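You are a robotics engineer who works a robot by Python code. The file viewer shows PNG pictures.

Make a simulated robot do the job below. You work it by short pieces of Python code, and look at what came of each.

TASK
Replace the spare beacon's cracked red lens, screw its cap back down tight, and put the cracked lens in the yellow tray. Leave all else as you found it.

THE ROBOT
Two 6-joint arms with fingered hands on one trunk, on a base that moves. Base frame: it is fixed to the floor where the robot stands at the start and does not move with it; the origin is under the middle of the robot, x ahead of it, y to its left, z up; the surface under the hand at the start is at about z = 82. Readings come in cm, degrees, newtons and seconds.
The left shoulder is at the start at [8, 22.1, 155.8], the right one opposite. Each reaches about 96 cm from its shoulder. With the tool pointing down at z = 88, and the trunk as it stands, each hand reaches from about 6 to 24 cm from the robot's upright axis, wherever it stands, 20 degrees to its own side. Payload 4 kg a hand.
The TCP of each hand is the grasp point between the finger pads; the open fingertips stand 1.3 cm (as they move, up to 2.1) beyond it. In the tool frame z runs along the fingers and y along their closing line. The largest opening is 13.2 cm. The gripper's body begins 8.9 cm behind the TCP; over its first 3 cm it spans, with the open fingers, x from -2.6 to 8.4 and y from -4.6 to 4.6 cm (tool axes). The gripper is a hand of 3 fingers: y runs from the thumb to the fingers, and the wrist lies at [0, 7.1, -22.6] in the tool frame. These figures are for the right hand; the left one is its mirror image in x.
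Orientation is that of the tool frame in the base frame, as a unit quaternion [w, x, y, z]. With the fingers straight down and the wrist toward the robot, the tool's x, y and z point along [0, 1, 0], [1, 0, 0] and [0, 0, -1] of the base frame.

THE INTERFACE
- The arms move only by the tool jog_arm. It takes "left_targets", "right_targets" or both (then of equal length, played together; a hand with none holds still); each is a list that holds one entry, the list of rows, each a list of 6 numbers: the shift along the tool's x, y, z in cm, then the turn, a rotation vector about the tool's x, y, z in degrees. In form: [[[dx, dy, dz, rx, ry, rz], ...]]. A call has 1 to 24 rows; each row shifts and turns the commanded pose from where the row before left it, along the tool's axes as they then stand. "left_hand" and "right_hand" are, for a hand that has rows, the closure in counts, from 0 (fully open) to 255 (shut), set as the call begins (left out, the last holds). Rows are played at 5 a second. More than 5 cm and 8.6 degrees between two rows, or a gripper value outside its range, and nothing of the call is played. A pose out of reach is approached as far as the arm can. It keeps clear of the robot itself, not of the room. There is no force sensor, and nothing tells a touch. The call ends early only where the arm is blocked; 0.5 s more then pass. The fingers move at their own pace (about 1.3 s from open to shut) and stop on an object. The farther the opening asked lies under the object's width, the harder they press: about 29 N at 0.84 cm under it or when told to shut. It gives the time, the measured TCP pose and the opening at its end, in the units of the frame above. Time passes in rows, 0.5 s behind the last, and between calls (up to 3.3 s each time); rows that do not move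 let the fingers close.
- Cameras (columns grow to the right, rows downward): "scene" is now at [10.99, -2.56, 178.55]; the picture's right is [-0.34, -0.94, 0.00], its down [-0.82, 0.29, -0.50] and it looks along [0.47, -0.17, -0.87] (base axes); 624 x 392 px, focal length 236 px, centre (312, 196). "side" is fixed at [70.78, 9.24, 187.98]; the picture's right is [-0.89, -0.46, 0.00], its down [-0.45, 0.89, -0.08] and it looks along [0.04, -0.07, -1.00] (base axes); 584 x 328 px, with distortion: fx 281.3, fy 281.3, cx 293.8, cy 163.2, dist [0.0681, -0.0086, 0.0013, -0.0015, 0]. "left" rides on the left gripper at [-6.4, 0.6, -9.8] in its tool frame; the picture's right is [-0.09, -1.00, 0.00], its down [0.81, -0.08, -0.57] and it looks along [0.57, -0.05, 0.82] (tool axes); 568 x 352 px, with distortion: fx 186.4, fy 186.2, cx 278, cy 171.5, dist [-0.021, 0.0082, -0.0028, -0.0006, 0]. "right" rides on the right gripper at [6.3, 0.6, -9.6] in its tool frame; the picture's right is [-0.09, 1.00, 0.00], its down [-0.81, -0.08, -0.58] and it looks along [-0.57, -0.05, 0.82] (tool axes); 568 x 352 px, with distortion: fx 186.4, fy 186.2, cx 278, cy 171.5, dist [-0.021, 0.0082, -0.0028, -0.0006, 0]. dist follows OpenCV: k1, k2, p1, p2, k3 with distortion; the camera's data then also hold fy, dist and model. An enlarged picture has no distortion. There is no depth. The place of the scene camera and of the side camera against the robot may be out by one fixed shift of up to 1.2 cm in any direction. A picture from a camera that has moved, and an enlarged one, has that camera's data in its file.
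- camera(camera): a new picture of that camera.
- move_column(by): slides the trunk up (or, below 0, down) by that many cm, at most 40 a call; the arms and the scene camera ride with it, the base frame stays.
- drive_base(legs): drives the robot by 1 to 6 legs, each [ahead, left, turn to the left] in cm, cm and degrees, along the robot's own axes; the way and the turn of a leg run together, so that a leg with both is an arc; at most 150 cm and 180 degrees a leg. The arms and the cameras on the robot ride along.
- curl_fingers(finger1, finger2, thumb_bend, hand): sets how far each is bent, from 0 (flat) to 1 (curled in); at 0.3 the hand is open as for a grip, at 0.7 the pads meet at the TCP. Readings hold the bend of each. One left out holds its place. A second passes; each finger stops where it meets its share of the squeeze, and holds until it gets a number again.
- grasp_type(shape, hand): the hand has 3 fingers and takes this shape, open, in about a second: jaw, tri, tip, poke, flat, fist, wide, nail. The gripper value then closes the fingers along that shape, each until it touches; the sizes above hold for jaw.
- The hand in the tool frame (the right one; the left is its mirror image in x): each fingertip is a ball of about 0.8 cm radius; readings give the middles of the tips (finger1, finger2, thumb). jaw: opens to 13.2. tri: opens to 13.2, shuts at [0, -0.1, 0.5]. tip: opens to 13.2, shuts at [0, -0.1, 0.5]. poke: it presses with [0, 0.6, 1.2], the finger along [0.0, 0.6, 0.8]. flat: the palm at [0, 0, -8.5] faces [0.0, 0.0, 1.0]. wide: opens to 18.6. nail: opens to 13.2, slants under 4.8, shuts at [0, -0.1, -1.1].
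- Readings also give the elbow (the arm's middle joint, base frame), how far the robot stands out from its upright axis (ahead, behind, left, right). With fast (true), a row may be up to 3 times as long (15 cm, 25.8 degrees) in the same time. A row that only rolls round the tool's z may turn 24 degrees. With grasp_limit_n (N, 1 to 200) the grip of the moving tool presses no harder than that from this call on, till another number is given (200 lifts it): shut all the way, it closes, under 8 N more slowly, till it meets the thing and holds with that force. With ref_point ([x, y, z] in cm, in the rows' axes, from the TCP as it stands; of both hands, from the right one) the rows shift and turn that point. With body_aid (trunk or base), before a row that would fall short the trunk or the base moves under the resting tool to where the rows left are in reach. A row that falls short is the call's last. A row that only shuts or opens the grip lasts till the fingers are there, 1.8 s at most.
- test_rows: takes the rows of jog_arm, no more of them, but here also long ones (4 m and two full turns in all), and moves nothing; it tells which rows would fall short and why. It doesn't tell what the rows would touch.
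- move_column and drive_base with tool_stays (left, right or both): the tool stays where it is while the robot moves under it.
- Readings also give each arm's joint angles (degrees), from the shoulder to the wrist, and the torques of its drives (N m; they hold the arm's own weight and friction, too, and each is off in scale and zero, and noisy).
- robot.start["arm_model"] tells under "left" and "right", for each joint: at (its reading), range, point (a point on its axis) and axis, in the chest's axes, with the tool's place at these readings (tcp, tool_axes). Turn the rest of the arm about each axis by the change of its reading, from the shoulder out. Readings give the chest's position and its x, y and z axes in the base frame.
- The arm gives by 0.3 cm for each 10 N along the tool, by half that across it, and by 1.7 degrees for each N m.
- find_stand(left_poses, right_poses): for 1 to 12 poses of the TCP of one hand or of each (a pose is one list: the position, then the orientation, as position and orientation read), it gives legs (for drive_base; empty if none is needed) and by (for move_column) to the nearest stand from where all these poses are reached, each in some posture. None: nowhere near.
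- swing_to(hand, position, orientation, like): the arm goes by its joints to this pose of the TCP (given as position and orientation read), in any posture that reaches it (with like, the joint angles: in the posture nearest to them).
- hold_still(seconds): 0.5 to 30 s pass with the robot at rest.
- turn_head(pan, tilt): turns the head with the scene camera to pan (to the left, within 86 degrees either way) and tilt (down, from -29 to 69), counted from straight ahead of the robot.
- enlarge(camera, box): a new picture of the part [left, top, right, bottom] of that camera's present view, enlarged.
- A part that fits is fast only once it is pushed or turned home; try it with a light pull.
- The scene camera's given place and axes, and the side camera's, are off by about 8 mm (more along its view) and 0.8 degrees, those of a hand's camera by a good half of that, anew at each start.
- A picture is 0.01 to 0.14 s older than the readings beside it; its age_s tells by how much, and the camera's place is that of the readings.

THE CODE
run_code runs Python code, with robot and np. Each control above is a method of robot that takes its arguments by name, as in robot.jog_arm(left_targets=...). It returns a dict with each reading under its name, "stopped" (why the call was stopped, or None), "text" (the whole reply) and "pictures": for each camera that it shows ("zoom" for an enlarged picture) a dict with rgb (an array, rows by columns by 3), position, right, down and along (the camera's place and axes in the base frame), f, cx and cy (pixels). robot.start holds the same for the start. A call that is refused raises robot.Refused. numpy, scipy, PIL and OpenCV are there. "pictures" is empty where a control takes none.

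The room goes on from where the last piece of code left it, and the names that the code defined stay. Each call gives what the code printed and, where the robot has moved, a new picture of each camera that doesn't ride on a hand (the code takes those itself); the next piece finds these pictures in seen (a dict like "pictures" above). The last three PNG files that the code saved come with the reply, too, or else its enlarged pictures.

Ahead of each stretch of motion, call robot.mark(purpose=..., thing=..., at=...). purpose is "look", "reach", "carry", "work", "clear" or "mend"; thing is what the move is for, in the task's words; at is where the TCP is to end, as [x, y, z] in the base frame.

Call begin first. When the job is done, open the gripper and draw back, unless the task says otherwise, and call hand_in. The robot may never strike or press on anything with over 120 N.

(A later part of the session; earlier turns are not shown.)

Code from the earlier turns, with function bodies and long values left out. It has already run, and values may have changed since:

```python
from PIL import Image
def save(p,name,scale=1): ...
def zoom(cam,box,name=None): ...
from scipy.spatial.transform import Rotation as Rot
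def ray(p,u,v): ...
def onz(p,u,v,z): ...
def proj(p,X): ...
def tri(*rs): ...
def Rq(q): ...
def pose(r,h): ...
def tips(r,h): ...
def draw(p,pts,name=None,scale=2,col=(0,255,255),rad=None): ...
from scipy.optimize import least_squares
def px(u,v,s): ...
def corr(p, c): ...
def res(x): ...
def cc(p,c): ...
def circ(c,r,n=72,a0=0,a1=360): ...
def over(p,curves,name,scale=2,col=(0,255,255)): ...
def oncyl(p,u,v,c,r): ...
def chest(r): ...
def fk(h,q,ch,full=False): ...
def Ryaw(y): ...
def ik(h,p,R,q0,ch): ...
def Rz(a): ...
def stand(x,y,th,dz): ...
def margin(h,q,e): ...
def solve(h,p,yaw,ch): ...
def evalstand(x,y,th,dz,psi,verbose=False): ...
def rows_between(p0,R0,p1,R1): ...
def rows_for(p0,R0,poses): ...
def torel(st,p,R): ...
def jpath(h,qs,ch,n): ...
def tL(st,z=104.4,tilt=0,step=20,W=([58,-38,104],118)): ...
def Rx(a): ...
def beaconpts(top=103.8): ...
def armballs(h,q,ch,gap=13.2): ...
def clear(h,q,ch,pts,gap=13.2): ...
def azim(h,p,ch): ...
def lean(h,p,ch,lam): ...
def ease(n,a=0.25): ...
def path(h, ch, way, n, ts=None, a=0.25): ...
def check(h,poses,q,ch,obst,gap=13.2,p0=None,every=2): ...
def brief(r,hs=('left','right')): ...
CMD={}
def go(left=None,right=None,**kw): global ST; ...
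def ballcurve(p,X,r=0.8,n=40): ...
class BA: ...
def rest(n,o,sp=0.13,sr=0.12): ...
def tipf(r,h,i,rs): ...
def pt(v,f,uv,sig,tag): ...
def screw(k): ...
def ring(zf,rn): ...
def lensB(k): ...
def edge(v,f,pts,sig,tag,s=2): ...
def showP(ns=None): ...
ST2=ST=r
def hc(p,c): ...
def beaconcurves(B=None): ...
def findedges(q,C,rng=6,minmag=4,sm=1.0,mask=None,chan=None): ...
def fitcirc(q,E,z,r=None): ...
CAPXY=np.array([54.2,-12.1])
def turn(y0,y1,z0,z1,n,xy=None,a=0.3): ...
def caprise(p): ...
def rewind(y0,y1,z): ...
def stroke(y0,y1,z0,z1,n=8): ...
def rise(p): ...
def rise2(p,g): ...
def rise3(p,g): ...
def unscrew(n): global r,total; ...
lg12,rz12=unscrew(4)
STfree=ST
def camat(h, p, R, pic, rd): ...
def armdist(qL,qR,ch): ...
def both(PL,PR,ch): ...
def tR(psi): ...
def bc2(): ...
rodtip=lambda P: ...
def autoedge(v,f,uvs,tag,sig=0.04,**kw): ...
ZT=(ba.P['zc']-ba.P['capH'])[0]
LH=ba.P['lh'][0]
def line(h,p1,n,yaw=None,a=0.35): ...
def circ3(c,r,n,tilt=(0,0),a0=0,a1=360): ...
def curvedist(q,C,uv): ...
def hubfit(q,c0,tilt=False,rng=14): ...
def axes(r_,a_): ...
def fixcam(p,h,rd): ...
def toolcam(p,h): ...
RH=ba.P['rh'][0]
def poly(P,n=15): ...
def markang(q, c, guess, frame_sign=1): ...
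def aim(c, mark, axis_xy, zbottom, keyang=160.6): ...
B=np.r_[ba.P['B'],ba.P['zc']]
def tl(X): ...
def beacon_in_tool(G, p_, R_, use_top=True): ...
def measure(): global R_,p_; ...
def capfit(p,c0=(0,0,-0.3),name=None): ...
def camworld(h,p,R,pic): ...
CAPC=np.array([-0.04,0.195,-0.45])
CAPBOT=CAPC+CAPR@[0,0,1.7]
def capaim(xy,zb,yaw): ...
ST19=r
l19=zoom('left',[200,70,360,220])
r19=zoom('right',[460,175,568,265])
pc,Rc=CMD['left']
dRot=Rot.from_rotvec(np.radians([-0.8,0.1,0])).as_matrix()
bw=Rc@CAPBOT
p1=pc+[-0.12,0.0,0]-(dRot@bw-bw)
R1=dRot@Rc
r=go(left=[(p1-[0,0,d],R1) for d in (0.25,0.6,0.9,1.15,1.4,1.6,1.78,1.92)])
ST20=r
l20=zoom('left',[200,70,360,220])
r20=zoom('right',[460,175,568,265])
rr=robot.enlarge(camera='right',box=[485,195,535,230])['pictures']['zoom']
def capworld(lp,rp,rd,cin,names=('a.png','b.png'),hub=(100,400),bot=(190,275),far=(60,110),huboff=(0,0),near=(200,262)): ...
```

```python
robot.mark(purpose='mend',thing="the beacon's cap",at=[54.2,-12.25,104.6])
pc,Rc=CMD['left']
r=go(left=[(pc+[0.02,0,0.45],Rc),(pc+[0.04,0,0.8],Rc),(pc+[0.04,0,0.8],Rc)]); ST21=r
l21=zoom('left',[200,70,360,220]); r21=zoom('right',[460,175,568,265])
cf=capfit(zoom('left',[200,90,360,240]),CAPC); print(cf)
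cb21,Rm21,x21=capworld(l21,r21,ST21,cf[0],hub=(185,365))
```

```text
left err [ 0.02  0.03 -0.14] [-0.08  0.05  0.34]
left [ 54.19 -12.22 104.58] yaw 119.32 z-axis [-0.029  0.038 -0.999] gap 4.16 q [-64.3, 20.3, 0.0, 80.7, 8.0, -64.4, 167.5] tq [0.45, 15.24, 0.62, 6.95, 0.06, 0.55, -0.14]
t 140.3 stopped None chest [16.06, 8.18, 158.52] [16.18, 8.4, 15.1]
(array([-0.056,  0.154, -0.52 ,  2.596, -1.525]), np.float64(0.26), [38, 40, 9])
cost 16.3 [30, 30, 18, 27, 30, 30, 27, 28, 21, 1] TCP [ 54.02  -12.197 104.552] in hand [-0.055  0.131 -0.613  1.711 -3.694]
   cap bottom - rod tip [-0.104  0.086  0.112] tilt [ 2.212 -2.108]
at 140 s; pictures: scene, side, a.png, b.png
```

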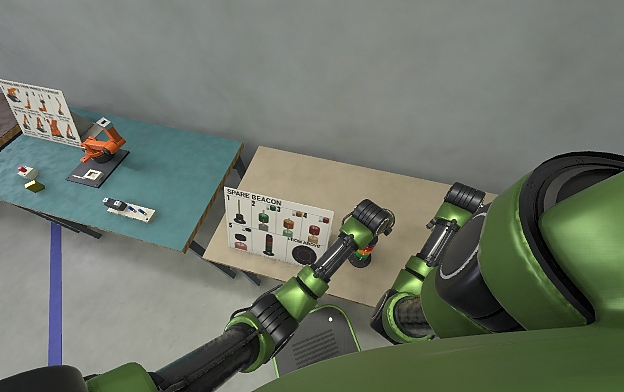

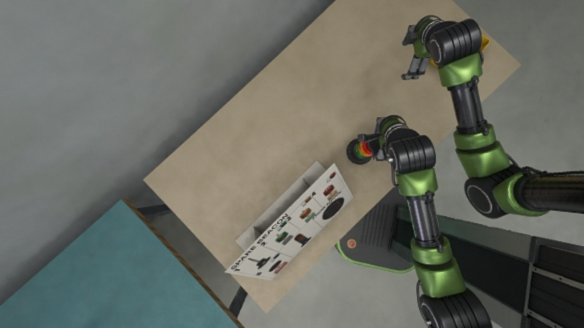

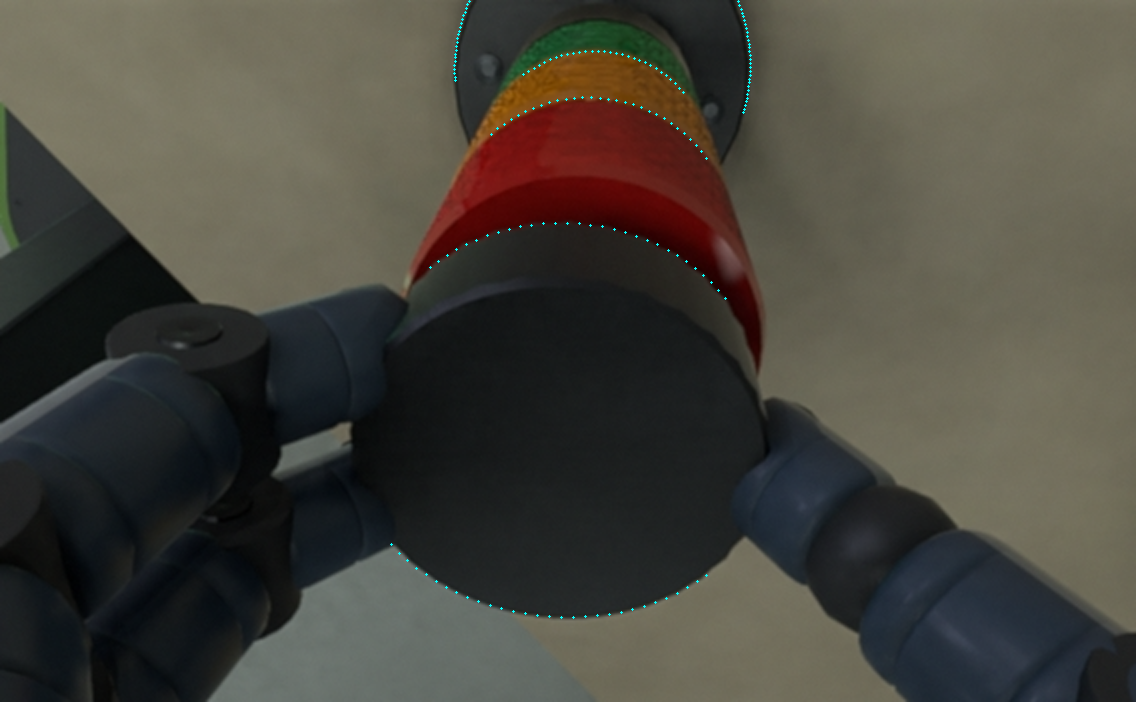

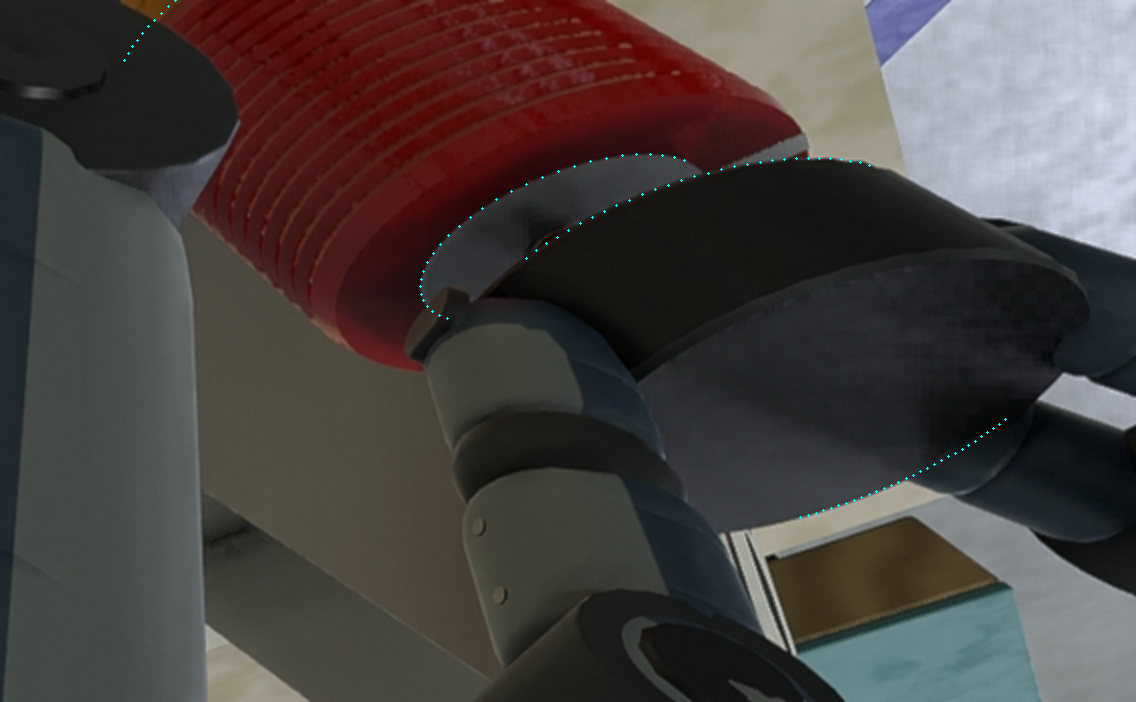

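```python
pc,Rc=CMD['left']
CAPR=Rot.from_rotvec(np.radians([2.0,-2.9,0])).as_matrix(); CAPBOT=np.array([-0.055,0.135,-0.58])+CAPR@[0,0,1.7]
dRot=Rot.from_rotvec(np.radians([-1.8,1.7,0])).as_matrix(); bw=Rc@CAPBOT
print('cap axis in commanded frame after',dRot@Rc@CAPR[:,2])
p1=pc+[0.07,-0.10,0]-(dRot@bw-bw); R1=dRot@Rc
robot.mark(purpose='carry',thing="the beacon's cap",at=[54.2,-12.2,103.9])
r=go(left=[(p1+[0,0,0.05],R1),(p1+[0,0,0.03],R1)]+[(p1-[0,0,d],R1) for d in (0.12,0.28,0.45)]); ST22=r
l22=zoom('left',[200,70,360,220]); r22=zoom('right',[460,175,568,265])
cf=capfit(zoom('left',[200,90,360,240]),CAPC); print(cf)
cb22,Rm22,x22=capworld(l22,r22,ST22,cf[0],hub=(195,350))
```

```text
cap axis in commanded frame after [ 0.004  0.002 -1.   ]
left err [-0.1  -0.03 -0.13] [-0.13  0.01  0.29]
left [ 54.17 -12.34 104.15] yaw 119.17 z-axis [-0.057  0.006 -0.998] gap 4.16 q [-63.2, 20.3, 0.0, 79.9, 11.1, -63.3, 166.5] tq [-0.28, 14.93, 0.44, 7.02, 0.38, 0.75, 0.06]
t 141.8 stopped None chest [16.28, 8.08, 158.66] [16.18, 8.4, 15.1]
(array([-0.058,  0.165, -0.521,  2.704, -1.721]), np.float64(0.25), [38, 40, 7])
cost 9.6 [30, 30, 11, 19, 30, 30, 24, 25, 0, 1] TCP [ 54.19  -12.256 104.141] in hand [-0.066  0.127 -0.535  1.581 -1.786]
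   cap bottom - rod tip [-0.013 -0.033 -0.384] tilt [-0.638  1.46 ]
at 142 s; pictures: scene, side, a.png, b.png
```

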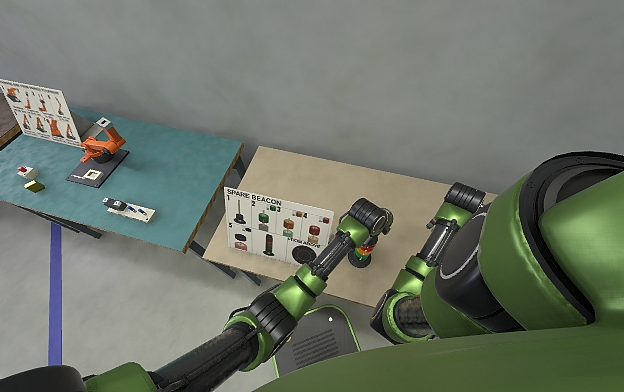

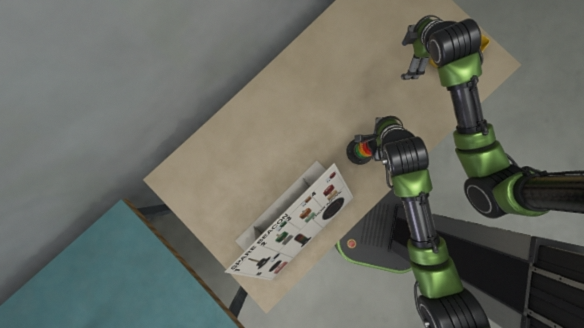

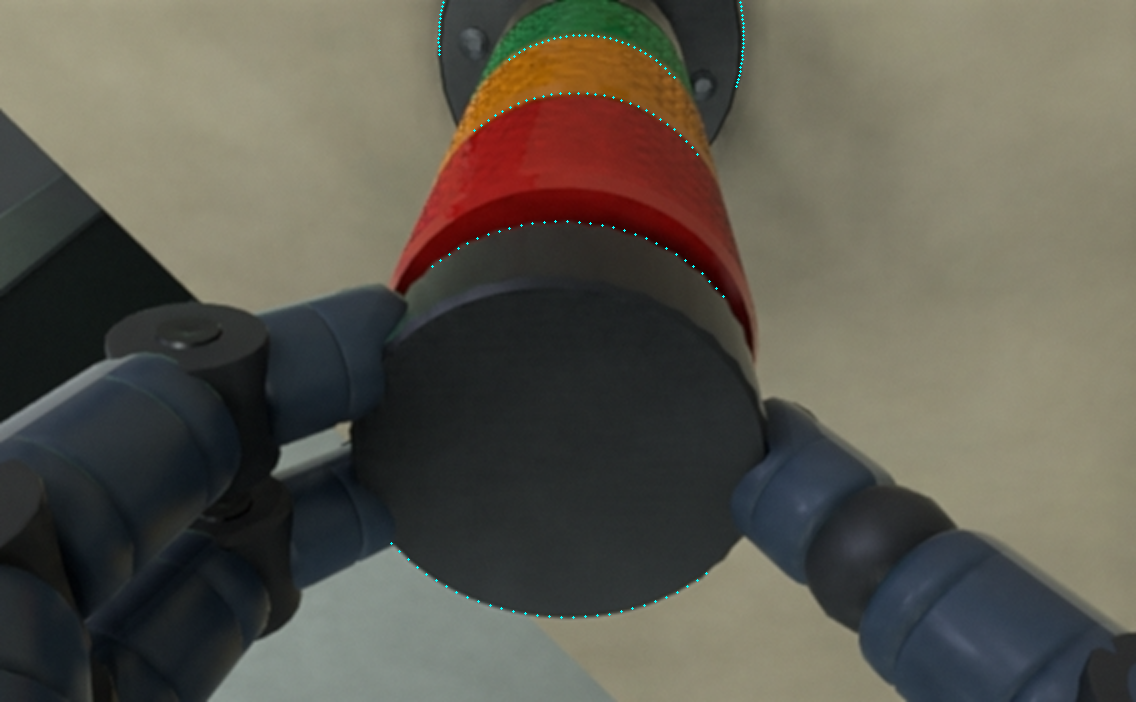

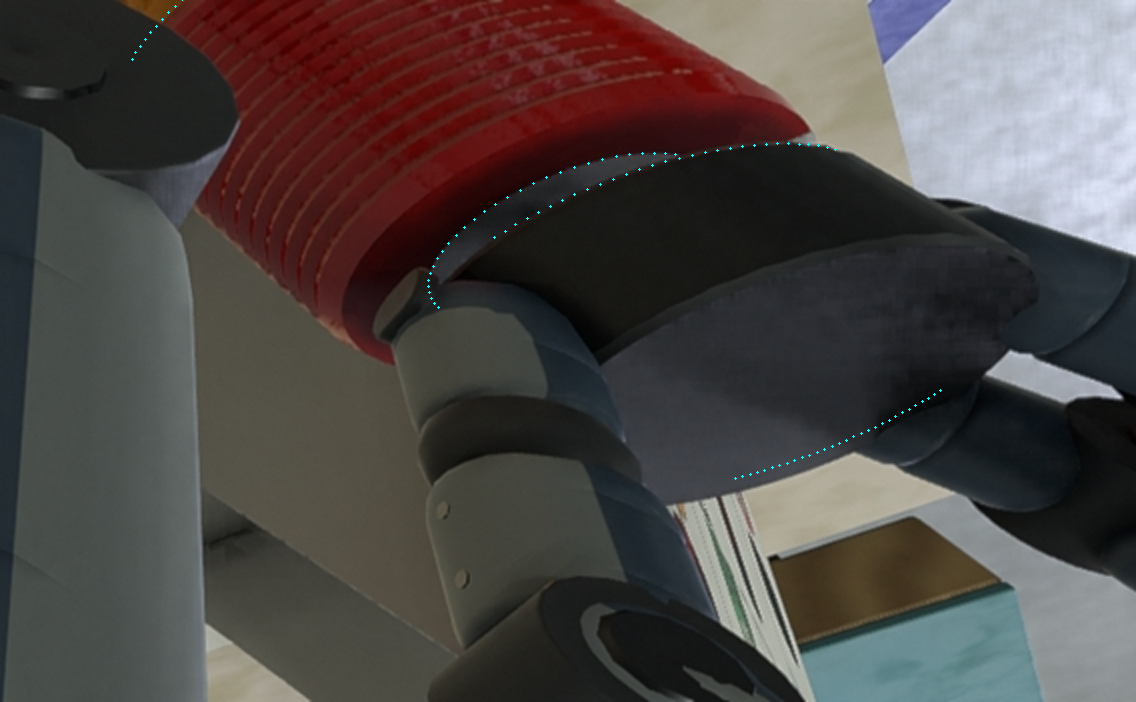

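```python
robot.mark(purpose='work',thing="the beacon's cap",at=[54.2,-12.1,103.8])
pc,Rc=CMD['left']; CAPBOT=np.array([-0.06,0.135,-0.55])+CAPR@[0,0,1.7]
axp=pc+Rc@CAPBOT; print('axis point in commanded frame',axp)
r=go(left=[(pc-[0,0,d],Rc) for d in (0.17,0.34,0.48)]); ST23=r
r23=zoom('right',[460,175,568,265]); l23=zoom('left',[200,70,360,220])
cb23,Rm23,x23=capworld(l23,r23,ST23,x22[12:],hub=(215,330),names=())
pc,Rc=CMD['left']; axp=pc+Rc@CAPBOT
def about(p,R,a,dz,c): return (c+Rz(a)@(p-c)+[0,0,dz],Rz(a)@R)
PL=[about(pc,Rc,-114*s,-0.05*s,axp) for s in ease(17,0.2)]
check('left',PL,ST['left_joint angles'],chest(ST),{},gap=4.2,p0=CMD['left'],every=4)
print(robot.test_rows(left_targets=[rows_for(*CMD['left'],PL)])['text'])
save(r23,'a.png',2)
```

```text
axis point in commanded frame [ 54.299 -12.167 103.128]
left err [0.06 0.09 0.07] [0.07 0.18 0.39]
left [ 54.33 -12.22 103.87] yaw 119.27 z-axis [-0.06   0.009 -0.998] gap 4.17 q [-63.2, 20.4, 0.0, 79.1, 11.0, -63.1, 166.5] tq [0.19, 14.44, 0.78, 5.62, 0.39, 0.94, 0.04]
t 142.7 stopped None chest [16.17, 8.14, 158.64] [16.18, 8.4, 15.1]
cost 15.0 [30, 30, 12, 20, 30, 30, 21, 30, 0, 1] TCP [ 54.193 -12.208 103.821] in hand [-0.071  0.108 -0.551  0.934 -2.601]
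   cap bottom - rod tip [ 0.014  0.035 -0.69 ] tilt [0.577 1.14 ]
4 [ 54.2 -12.3 103.8] [-61  23   0  75  26 -69 141] 0.0 step 0.0 7.8 
8 [ 54.2 -12.2 103.8] [-59  28   0  67  37 -84 110] 0.0 step 0.0 7.8 
12 [ 54.2 -12.2 103.8] [-59  35   0  56  37 -99  83] 0.0 step 0.0 7.8 
16 [ 54.2 -12.1 103.7] [ -61   41    0   45   30 -110   58] 0.0 step 0.0 5.0 
17 [ 54.2 -12.1 103.7] [ -61   41    0   44   29 -111   56] 0.0 step 0.0 1.8 
every row is in reach
left fingertips at the last pose, as now bent (base frame): [[57.1, -13.1, 103.3], [56.8, -10.7, 103.3], [51.6, -12.3, 103.4]]
at 143 s; pictures: scene, side, a.png
```

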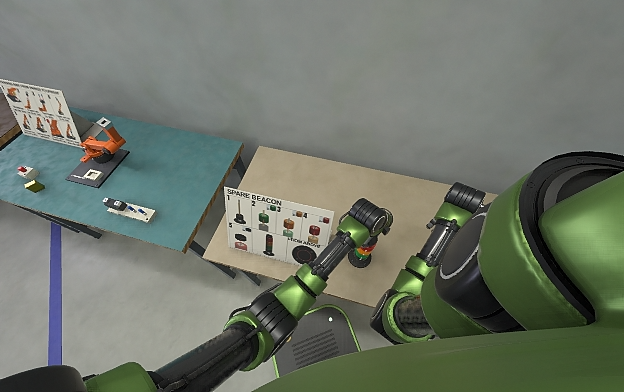

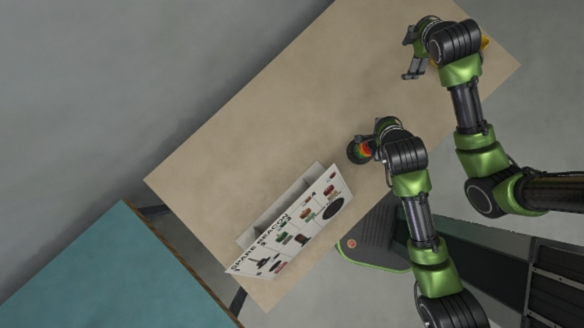

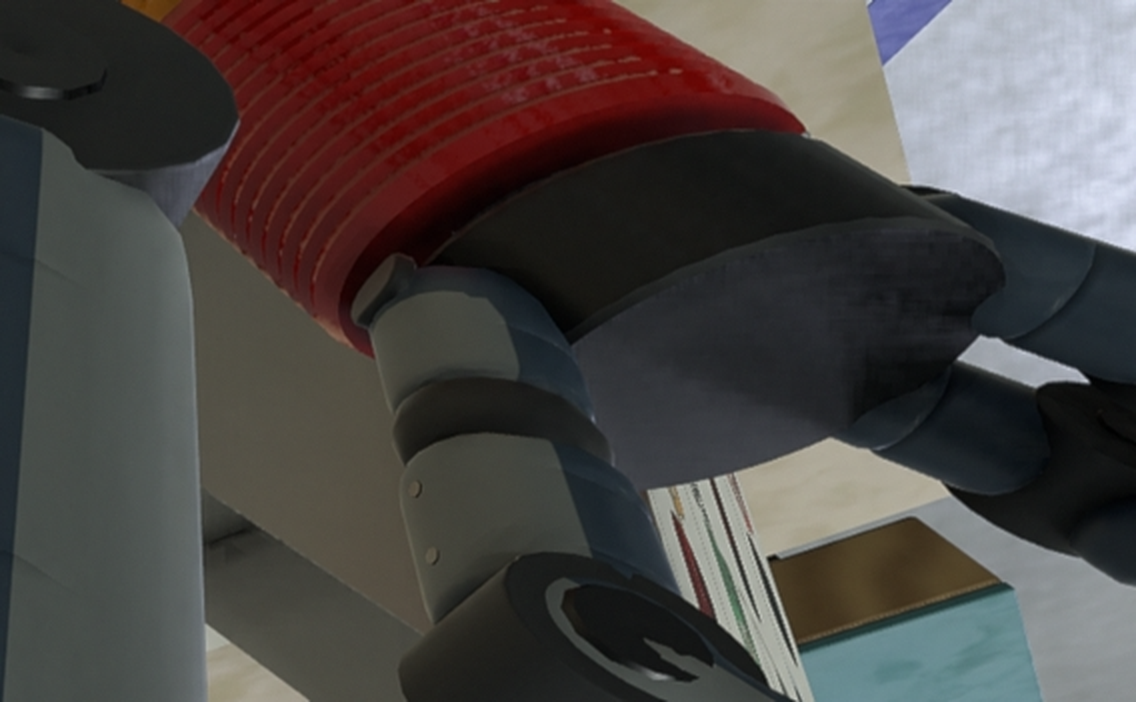

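```python
dxy=np.r_[CAPXY+[0.02,0]-axp[:2],0]
PL=[(lambda pr_,s:(pr_[0]+dxy*s,pr_[1]))(about(pc,Rc,-116*s,-0.08*s,axp),s) for s in ease(17,0.2)]
r=go(left=PL); ST24=r
RBOX=[460,175,568,265]
def gap(p,g,rd):
    # height of the cap's top edge over the lens's top edge, less 1.7
    q=camworld('right',*pose(rd,'right'),p); zs=[]
    for C,rng,ch,mm in ((circ([B[0],B[1],B[2]+g],2.58,25,205,275),9,[-1,0,2],2),(circ([B[0],B[1],ZT],2.79,25,200,290),7,[1,0,0],1.5)):
        E=findedges(q,C,rng=rng,minmag=mm,chan=ch); r_=np.hypot(*(C[0]-B)[:2])
        zs.append(np.nanmedian([oncyl(q,u,v,B,r_)[0][2] for u,v in E]))
    return round(zs[0]-zs[1]-1.7,3)
r24=zoom('right',RBOX); print('gap',gap(r23,0.5,ST23),gap(r24,0.45,r))
Image.fromarray(np.vstack([r23['rgb'],r24['rgb']]).astype(np.uint8)).resize((1136,1408)).save('a.png')
l24=zoom('left',[200,70,360,220]); save(l24,'b.png',1)
```

```text
left err [-0.08  0.03  0.18] [-0.17 -0.27  0.22]
left [ 54.02 -11.98 103.9 ] yaw 3.11 z-axis [ 0.037  0.045 -0.998] gap 4.12 q [-61.5, 40.5, 0.0, 46.0, 28.6, -111.8, 55.2] tq [0.47, 16.79, 0.11, 5.04, 0.03, 0.55, -0.59]
t 146.6 stopped None chest [16.12, 8.1, 158.64] [16.18, 8.41, 15.1]
gap 0.441 0.534
at 147 s; pictures: scene, side, a.png, b.png
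```

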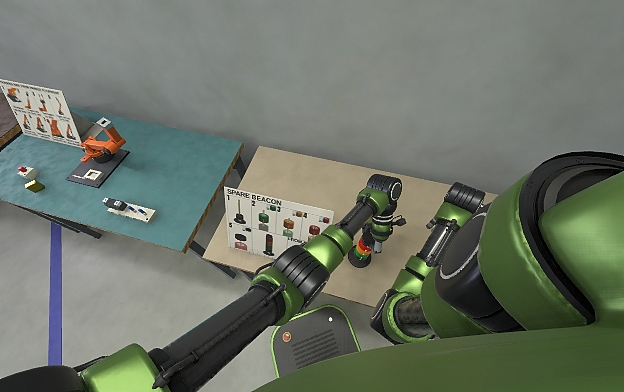

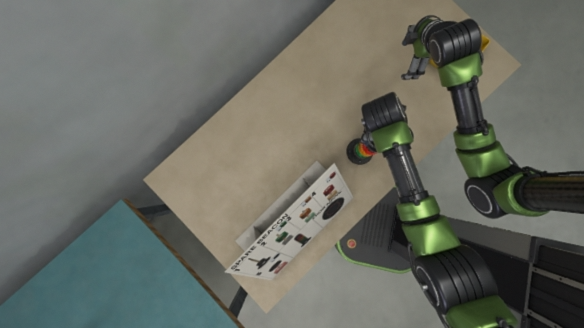

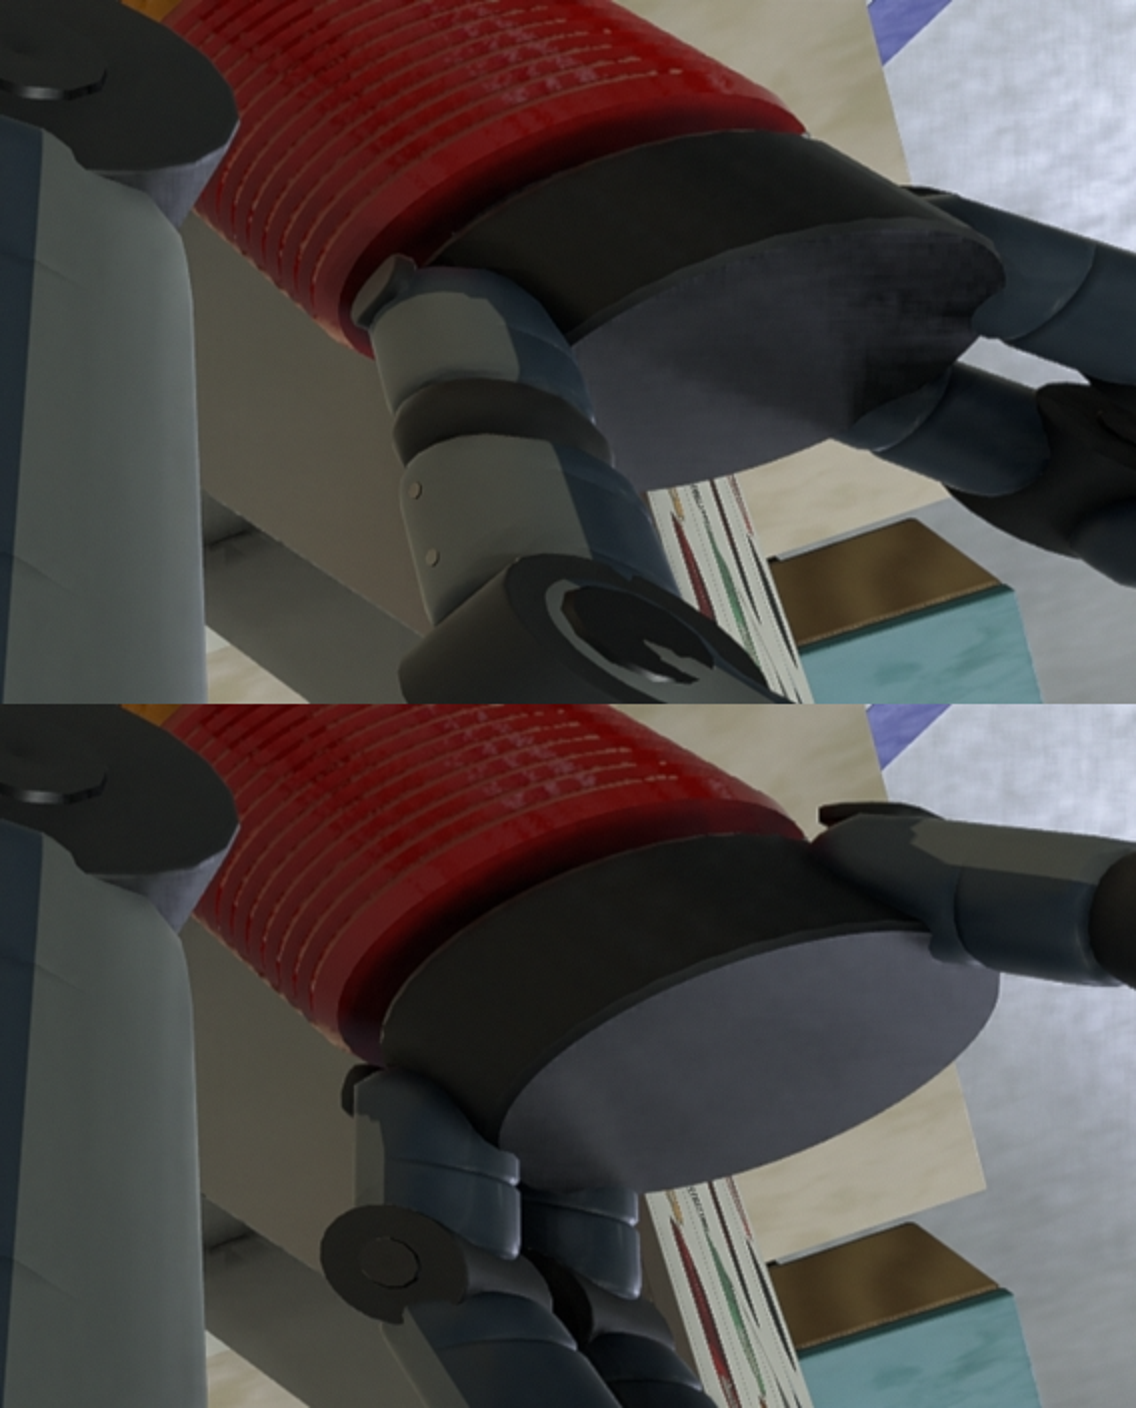

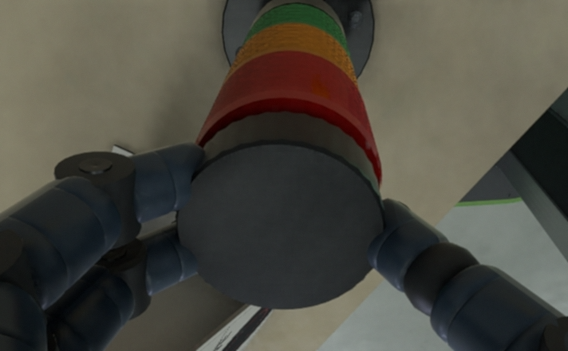

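```python
def gap2(p,rd,g):
    pr__,Rr_=pose(rd,'right'); x=np.array([0,0,0,g,0,0.])
    def spec(x):
        return [(lambda a0,a1,n:circ([B[0]+x[4]*0,B[1],B[2]+x[3]],2.58,n,a0,a1),205,300,[-1,0,2],2),
                (lambda a0,a1,n:circ([B[0],B[1],B[2]+x[3]-0.06],2.68,n,a0,a1),60,150,None,6),
                (lambda a0,a1,n:circ([B[0]+0.023,B[1]-0.033,ZT],2.79,n,a0,a1),205,315,[1,0,0],1.5)]
    for rg in (8,4,3):
        q=camworld('right',pr__+x[:3],Rr_,p); Es=[findedges(q,F(a0,a1,30),rng=rg,minmag=mm,chan=ch) for F,a0,a1,ch,mm in spec(x)]
        def f(x):
            q=camworld('right',pr__+x[:3],Rr_,p)
            return np.concatenate([curvedist(q,F(a0-30,a1+30,200),E)/0.7 for (F,a0,a1,ch,mm),E in zip(spec(x),Es) if len(E)>3]+[x[:3]/0.15,x[4:]])
        x=least_squares(f,x,loss='soft_l1').x
    return round(x[3],3)
print('gap after first stroke',gap2(r24,ST24,0.45))
GAPS=[]; done=116
def rewind_cw(z,y1=119):
    pc,Rc=CMD['left']; y0=np.degrees(np.arctan2(Rc[1,1],Rc[0,1])); P=[CMD['left']]
    if abs(Rc[2,2])<0.9999: y0+=6; P.append((np.r_[CAPXY,pc[2]+0.1],Ryaw(y0)))
    return go(left=P+turn(y0,y1,P[-1][0][2],z,7,a=0.25),left_hand=112,grasp_limit_n=200)
def stroke_cw(z,press,y0=119,y1=-3,n=8):
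    P=turn(y0,y1,z,z,n,a=0.25); dz=[-press*min(1,(i+1)/2)-0.043*(y0-y1)/122*(i+1)/n for i in range(n)]
    return go(left=[CMD['left']]+[(p+[0,0,d],R) for (p,R),d in zip(P,dz)],left_hand=255)
def screw_on(g,press=0.25,**kw):
    global done,r
    z=103.6+g; r=rewind_cw(z); r=stroke_cw(z,press,**kw); done+=kw.get('y0',119)-kw.get('y1',-3)
    p=zoom('right',RBOX); m=gap2(p,r,g-0.043); GAPS.append((done,m,p)); print('DONE',done,'GAP',m,'j7',r['left_joint torques'][6]); return m
screw_on(0.47,0.3); screw_on(0.43,0.3)
Image.fromarray(np.vstack([r24['rgb'],GAPS[-1][2]['rgb']]).astype(np.uint8)).resize((1136,1408)).save('a.png')
```

```text
gap after first stroke 0.51
left err [ 0.02 -0.06 -0.27] [-0.41 -0.23  0.18]
left [ 54.22 -12.16 103.8 ] yaw 119.18 z-axis [ 0.004 -0.007 -1.   ] gap 7.31 q [-64.0, 18.2, 0.0, 82.1, 8.8, -60.6, 166.5] tq [0.14, 14.2, 0.47, 7.2, 0.0, 0.52, -0.16]
t 150.1 stopped None chest [16.18, 8.16, 158.62] [16.18, 8.4, 15.1]
left err [-0.24  0.04  0.04] [-0.24  0.09  0.08]
left [ 53.96 -12.06 103.77] yaw -2.92 z-axis [-0.002 -0.004 -1.   ] gap 4.54 q [-60.6, 41.9, 0.0, 42.9, 28.6, -113.7, 47.1] tq [1.03, 18.66, 0.55, 5.61, -0.19, 0.79, -0.44]
t 153.7 stopped None chest [16.01, 8.14, 158.58] [16.17, 8.41, 15.1]
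DONE 238 GAP 0.466 j7 -0.44
left err [ 0.04  0.02 -0.29] [-0.42 -0.23  0.32]
left [ 54.24 -12.08 103.74] yaw 119.32 z-axis [ 0.004 -0.007 -1.   ] gap 7.39 q [-64.1, 18.2, 0.0, 81.9, 8.7, -60.5, 166.6] tq [0.44, 13.99, 0.55, 7.35, 0.02, 0.47, -0.2]
t 156.9 stopped None chest [16.12, 8.16, 158.58] [16.18, 8.4, 15.1]
left err [-0.17  0.16 -0.08] [-0.16  0.    0.08]
left [ 54.03 -11.94 103.61] yaw -2.92 z-axis [-0.    -0.003 -1.   ] gap 4.59 q [-60.6, 41.8, 0.0, 42.9, 28.4, -113.4, 47.2] tq [0.65, 18.88, 0.33, 5.67, -0.19, 0.73, -0.42]
t 160.5 stopped None chest [16.06, 8.19, 158.59] [16.17, 8.41, 15.1]
DONE 360 GAP 0.425 j7 -0.42
at 161 s; pictures: scene, side, a.png
```

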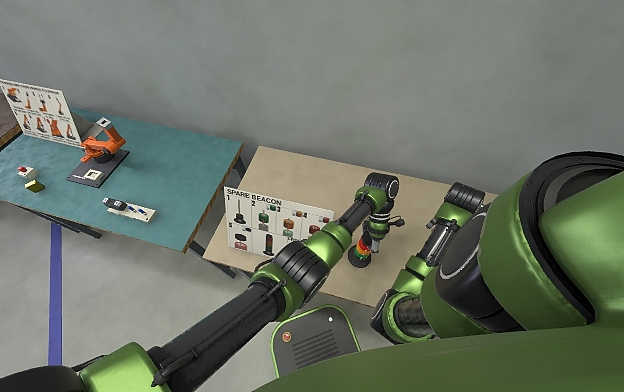

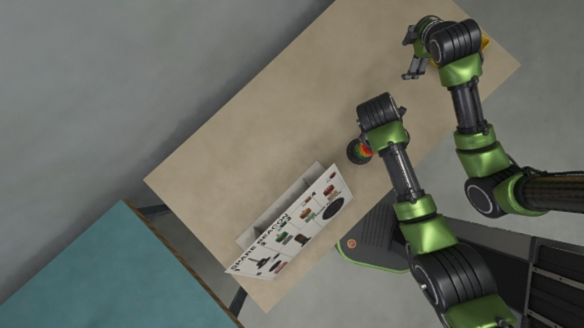

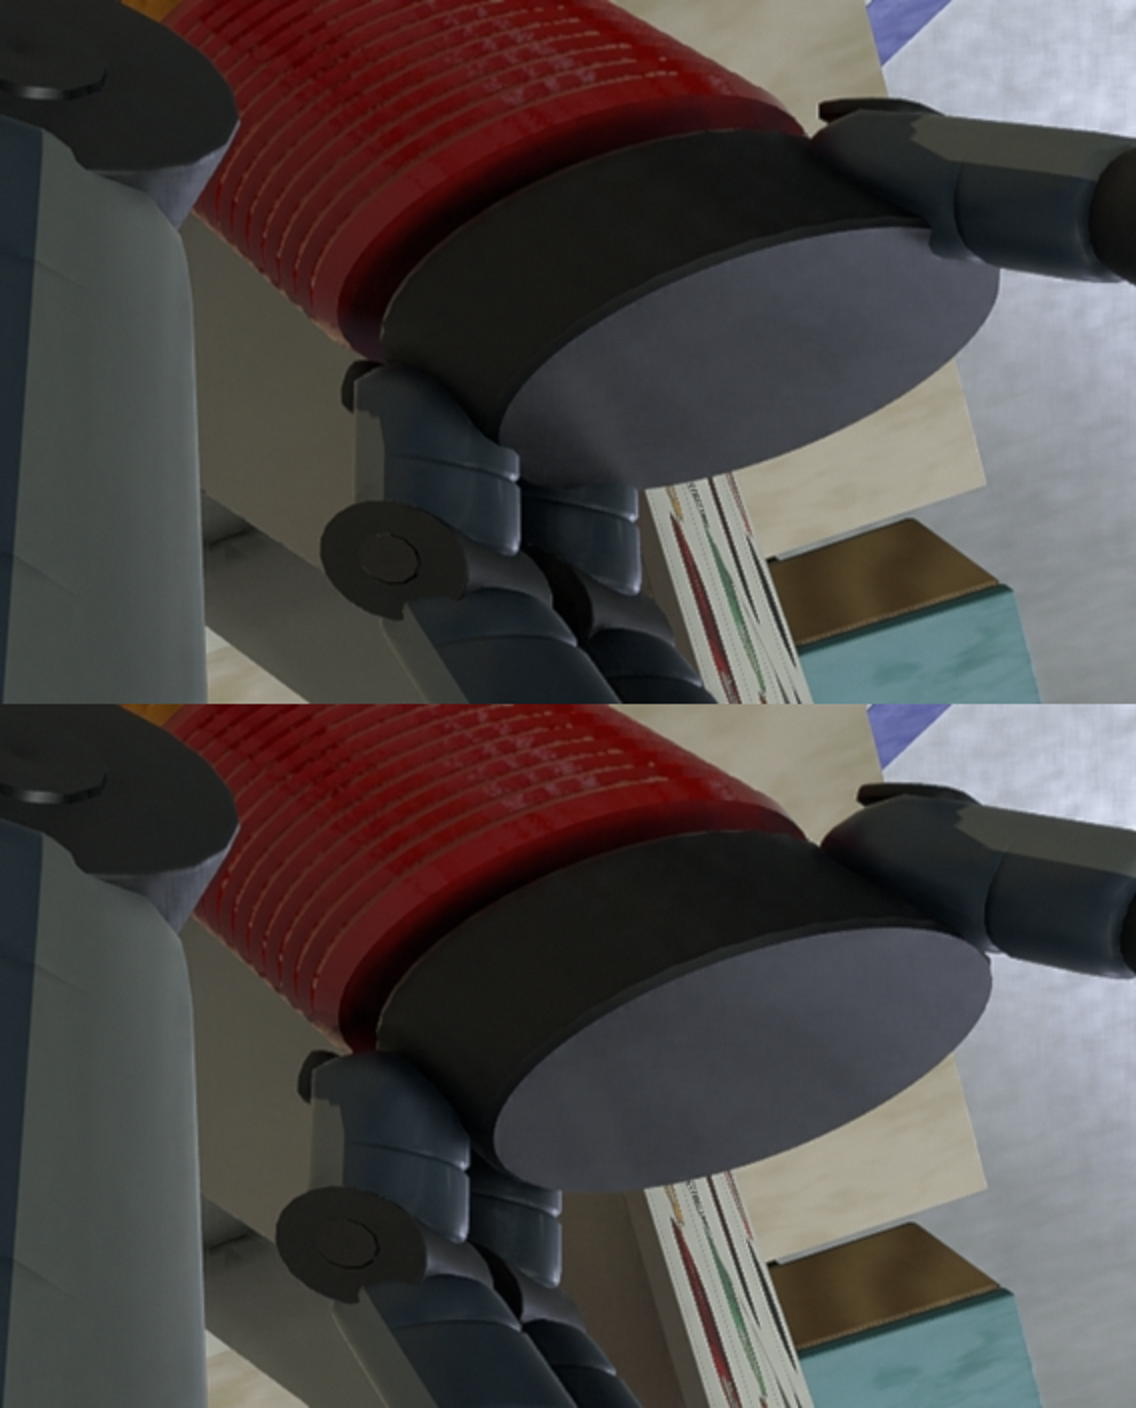

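```python
for k in range(8):
    g=0.5-done/360*0.125
    m=screw_on(g+0.15,0.3)
    lag=np.degrees(np.arctan2(pose(r,'left')[1][1,1],pose(r,'left')[1][0,1]))+3
    if r['stopped'] or lag>0.6 or r['left_joint torques'][6]<-0.8 or GAPS[-2][1]-m<0.02: print('check',lag); break
Image.fromarray(np.vstack([GAPS[-2][2]['rgb'],GAPS[-1][2]['rgb']]).astype(np.uint8)).resize((1136,1408)).save('a.png')
print([(a,b) for a,b,_ in GAPS])
```

```text
left err [ 0.02 -0.09 -0.22] [-0.33 -0.09  0.18]
left [ 54.22 -12.19 103.9 ] yaw 119.18 z-axis [ 0.002 -0.006 -1.   ] gap 7.2 q [-64.0, 18.2, 0.0, 81.9, 8.9, -60.6, 166.5] tq [-0.13, 13.97, 0.14, 7.18, 0.02, 0.62, -0.13]
t 163.8 stopped None chest [16.29, 8.1, 158.61] [16.18, 8.4, 15.1]
left err [-0.06  0.07 -0.05] [-0.08 -0.08  0.25]
left [ 54.14 -12.03 103.73] yaw -2.75 z-axis [ 0.001 -0.001 -1.   ] gap 4.54 q [-60.6, 41.8, 0.0, 43.1, 28.5, -113.5, 47.5] tq [0.85, 18.9, 0.81, 5.59, -0.17, 0.77, -0.45]
t 167.0 stopped None chest [16.03, 8.17, 158.67] [16.17, 8.41, 15.1]
DONE 482 GAP 0.386 j7 -0.45
left err [ 0.07  0.07 -0.33] [-0.42 -0.23  0.07]
left [ 54.27 -12.03 103.75] yaw 119.07 z-axis [ 0.004 -0.007 -1.   ] gap 7.38 q [-64.0, 18.1, 0.0, 81.9, 8.9, -60.4, 166.3] tq [0.05, 14.02, 0.84, 7.08, 0.03, 0.58, -0.24]
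t 170.2 stopped None chest [16.2, 8.07, 158.53] [16.18, 8.4, 15.1]
left err [-0.06  0.12 -0.14] [-0.4   0.25  0.25]
left [ 54.14 -11.98 103.6 ] yaw -2.76 z-axis [-0.004 -0.007 -1.   ] gap 4.54 q [-60.5, 41.9, 0.0, 42.6, 28.6, -113.3, 47.1] tq [1.13, 18.83, 0.23, 5.49, -0.24, 0.8, -0.46]
t 173.8 stopped None chest [16.12, 8.19, 158.54] [16.17, 8.41, 15.1]
DONE 604 GAP 0.344 j7 -0.46
left err [-0.02 -0.07 -0.36] [-0.19 -0.17 -0.04]
left [ 54.18 -12.17 103.68] yaw 118.96 z-axis [ 0.003 -0.003 -1.   ] gap 7.25 q [-64.1, 18.0, 0.0, 81.9, 8.9, -60.5, 166.3] tq [0.03, 13.8, 0.65, 7.53, -0.02, 0.51, -0.2]
t 176.9 stopped None chest [16.24, 8.13, 158.43] [16.18, 8.4, 15.1]
left err [-0.06  0.04 -0.2 ] [-0.08 -0.08  0.08]
left [ 54.14 -12.06 103.5 ] yaw -2.92 z-axis [ 0.001 -0.001 -1.   ] gap 4.63 q [-60.7, 42.0, 0.0, 42.4, 28.3, -113.2, 47.1] tq [0.03, 18.11, 0.55, 5.82, 0.31, 1.24, -0.81]
t 180.2 stopped None chest [15.96, 8.25, 158.56] [16.18, 8.41, 15.1]
DONE 726 GAP 0.301 j7 -0.81
check 0.0832218847235362
[(238, np.float64(0.466)), (360, np.float64(0.425)), (482, np.float64(0.386)), (604, np.float64(0.344)), (726, np.float64(0.301))]
at 180 s; pictures: scene, side, a.png
```

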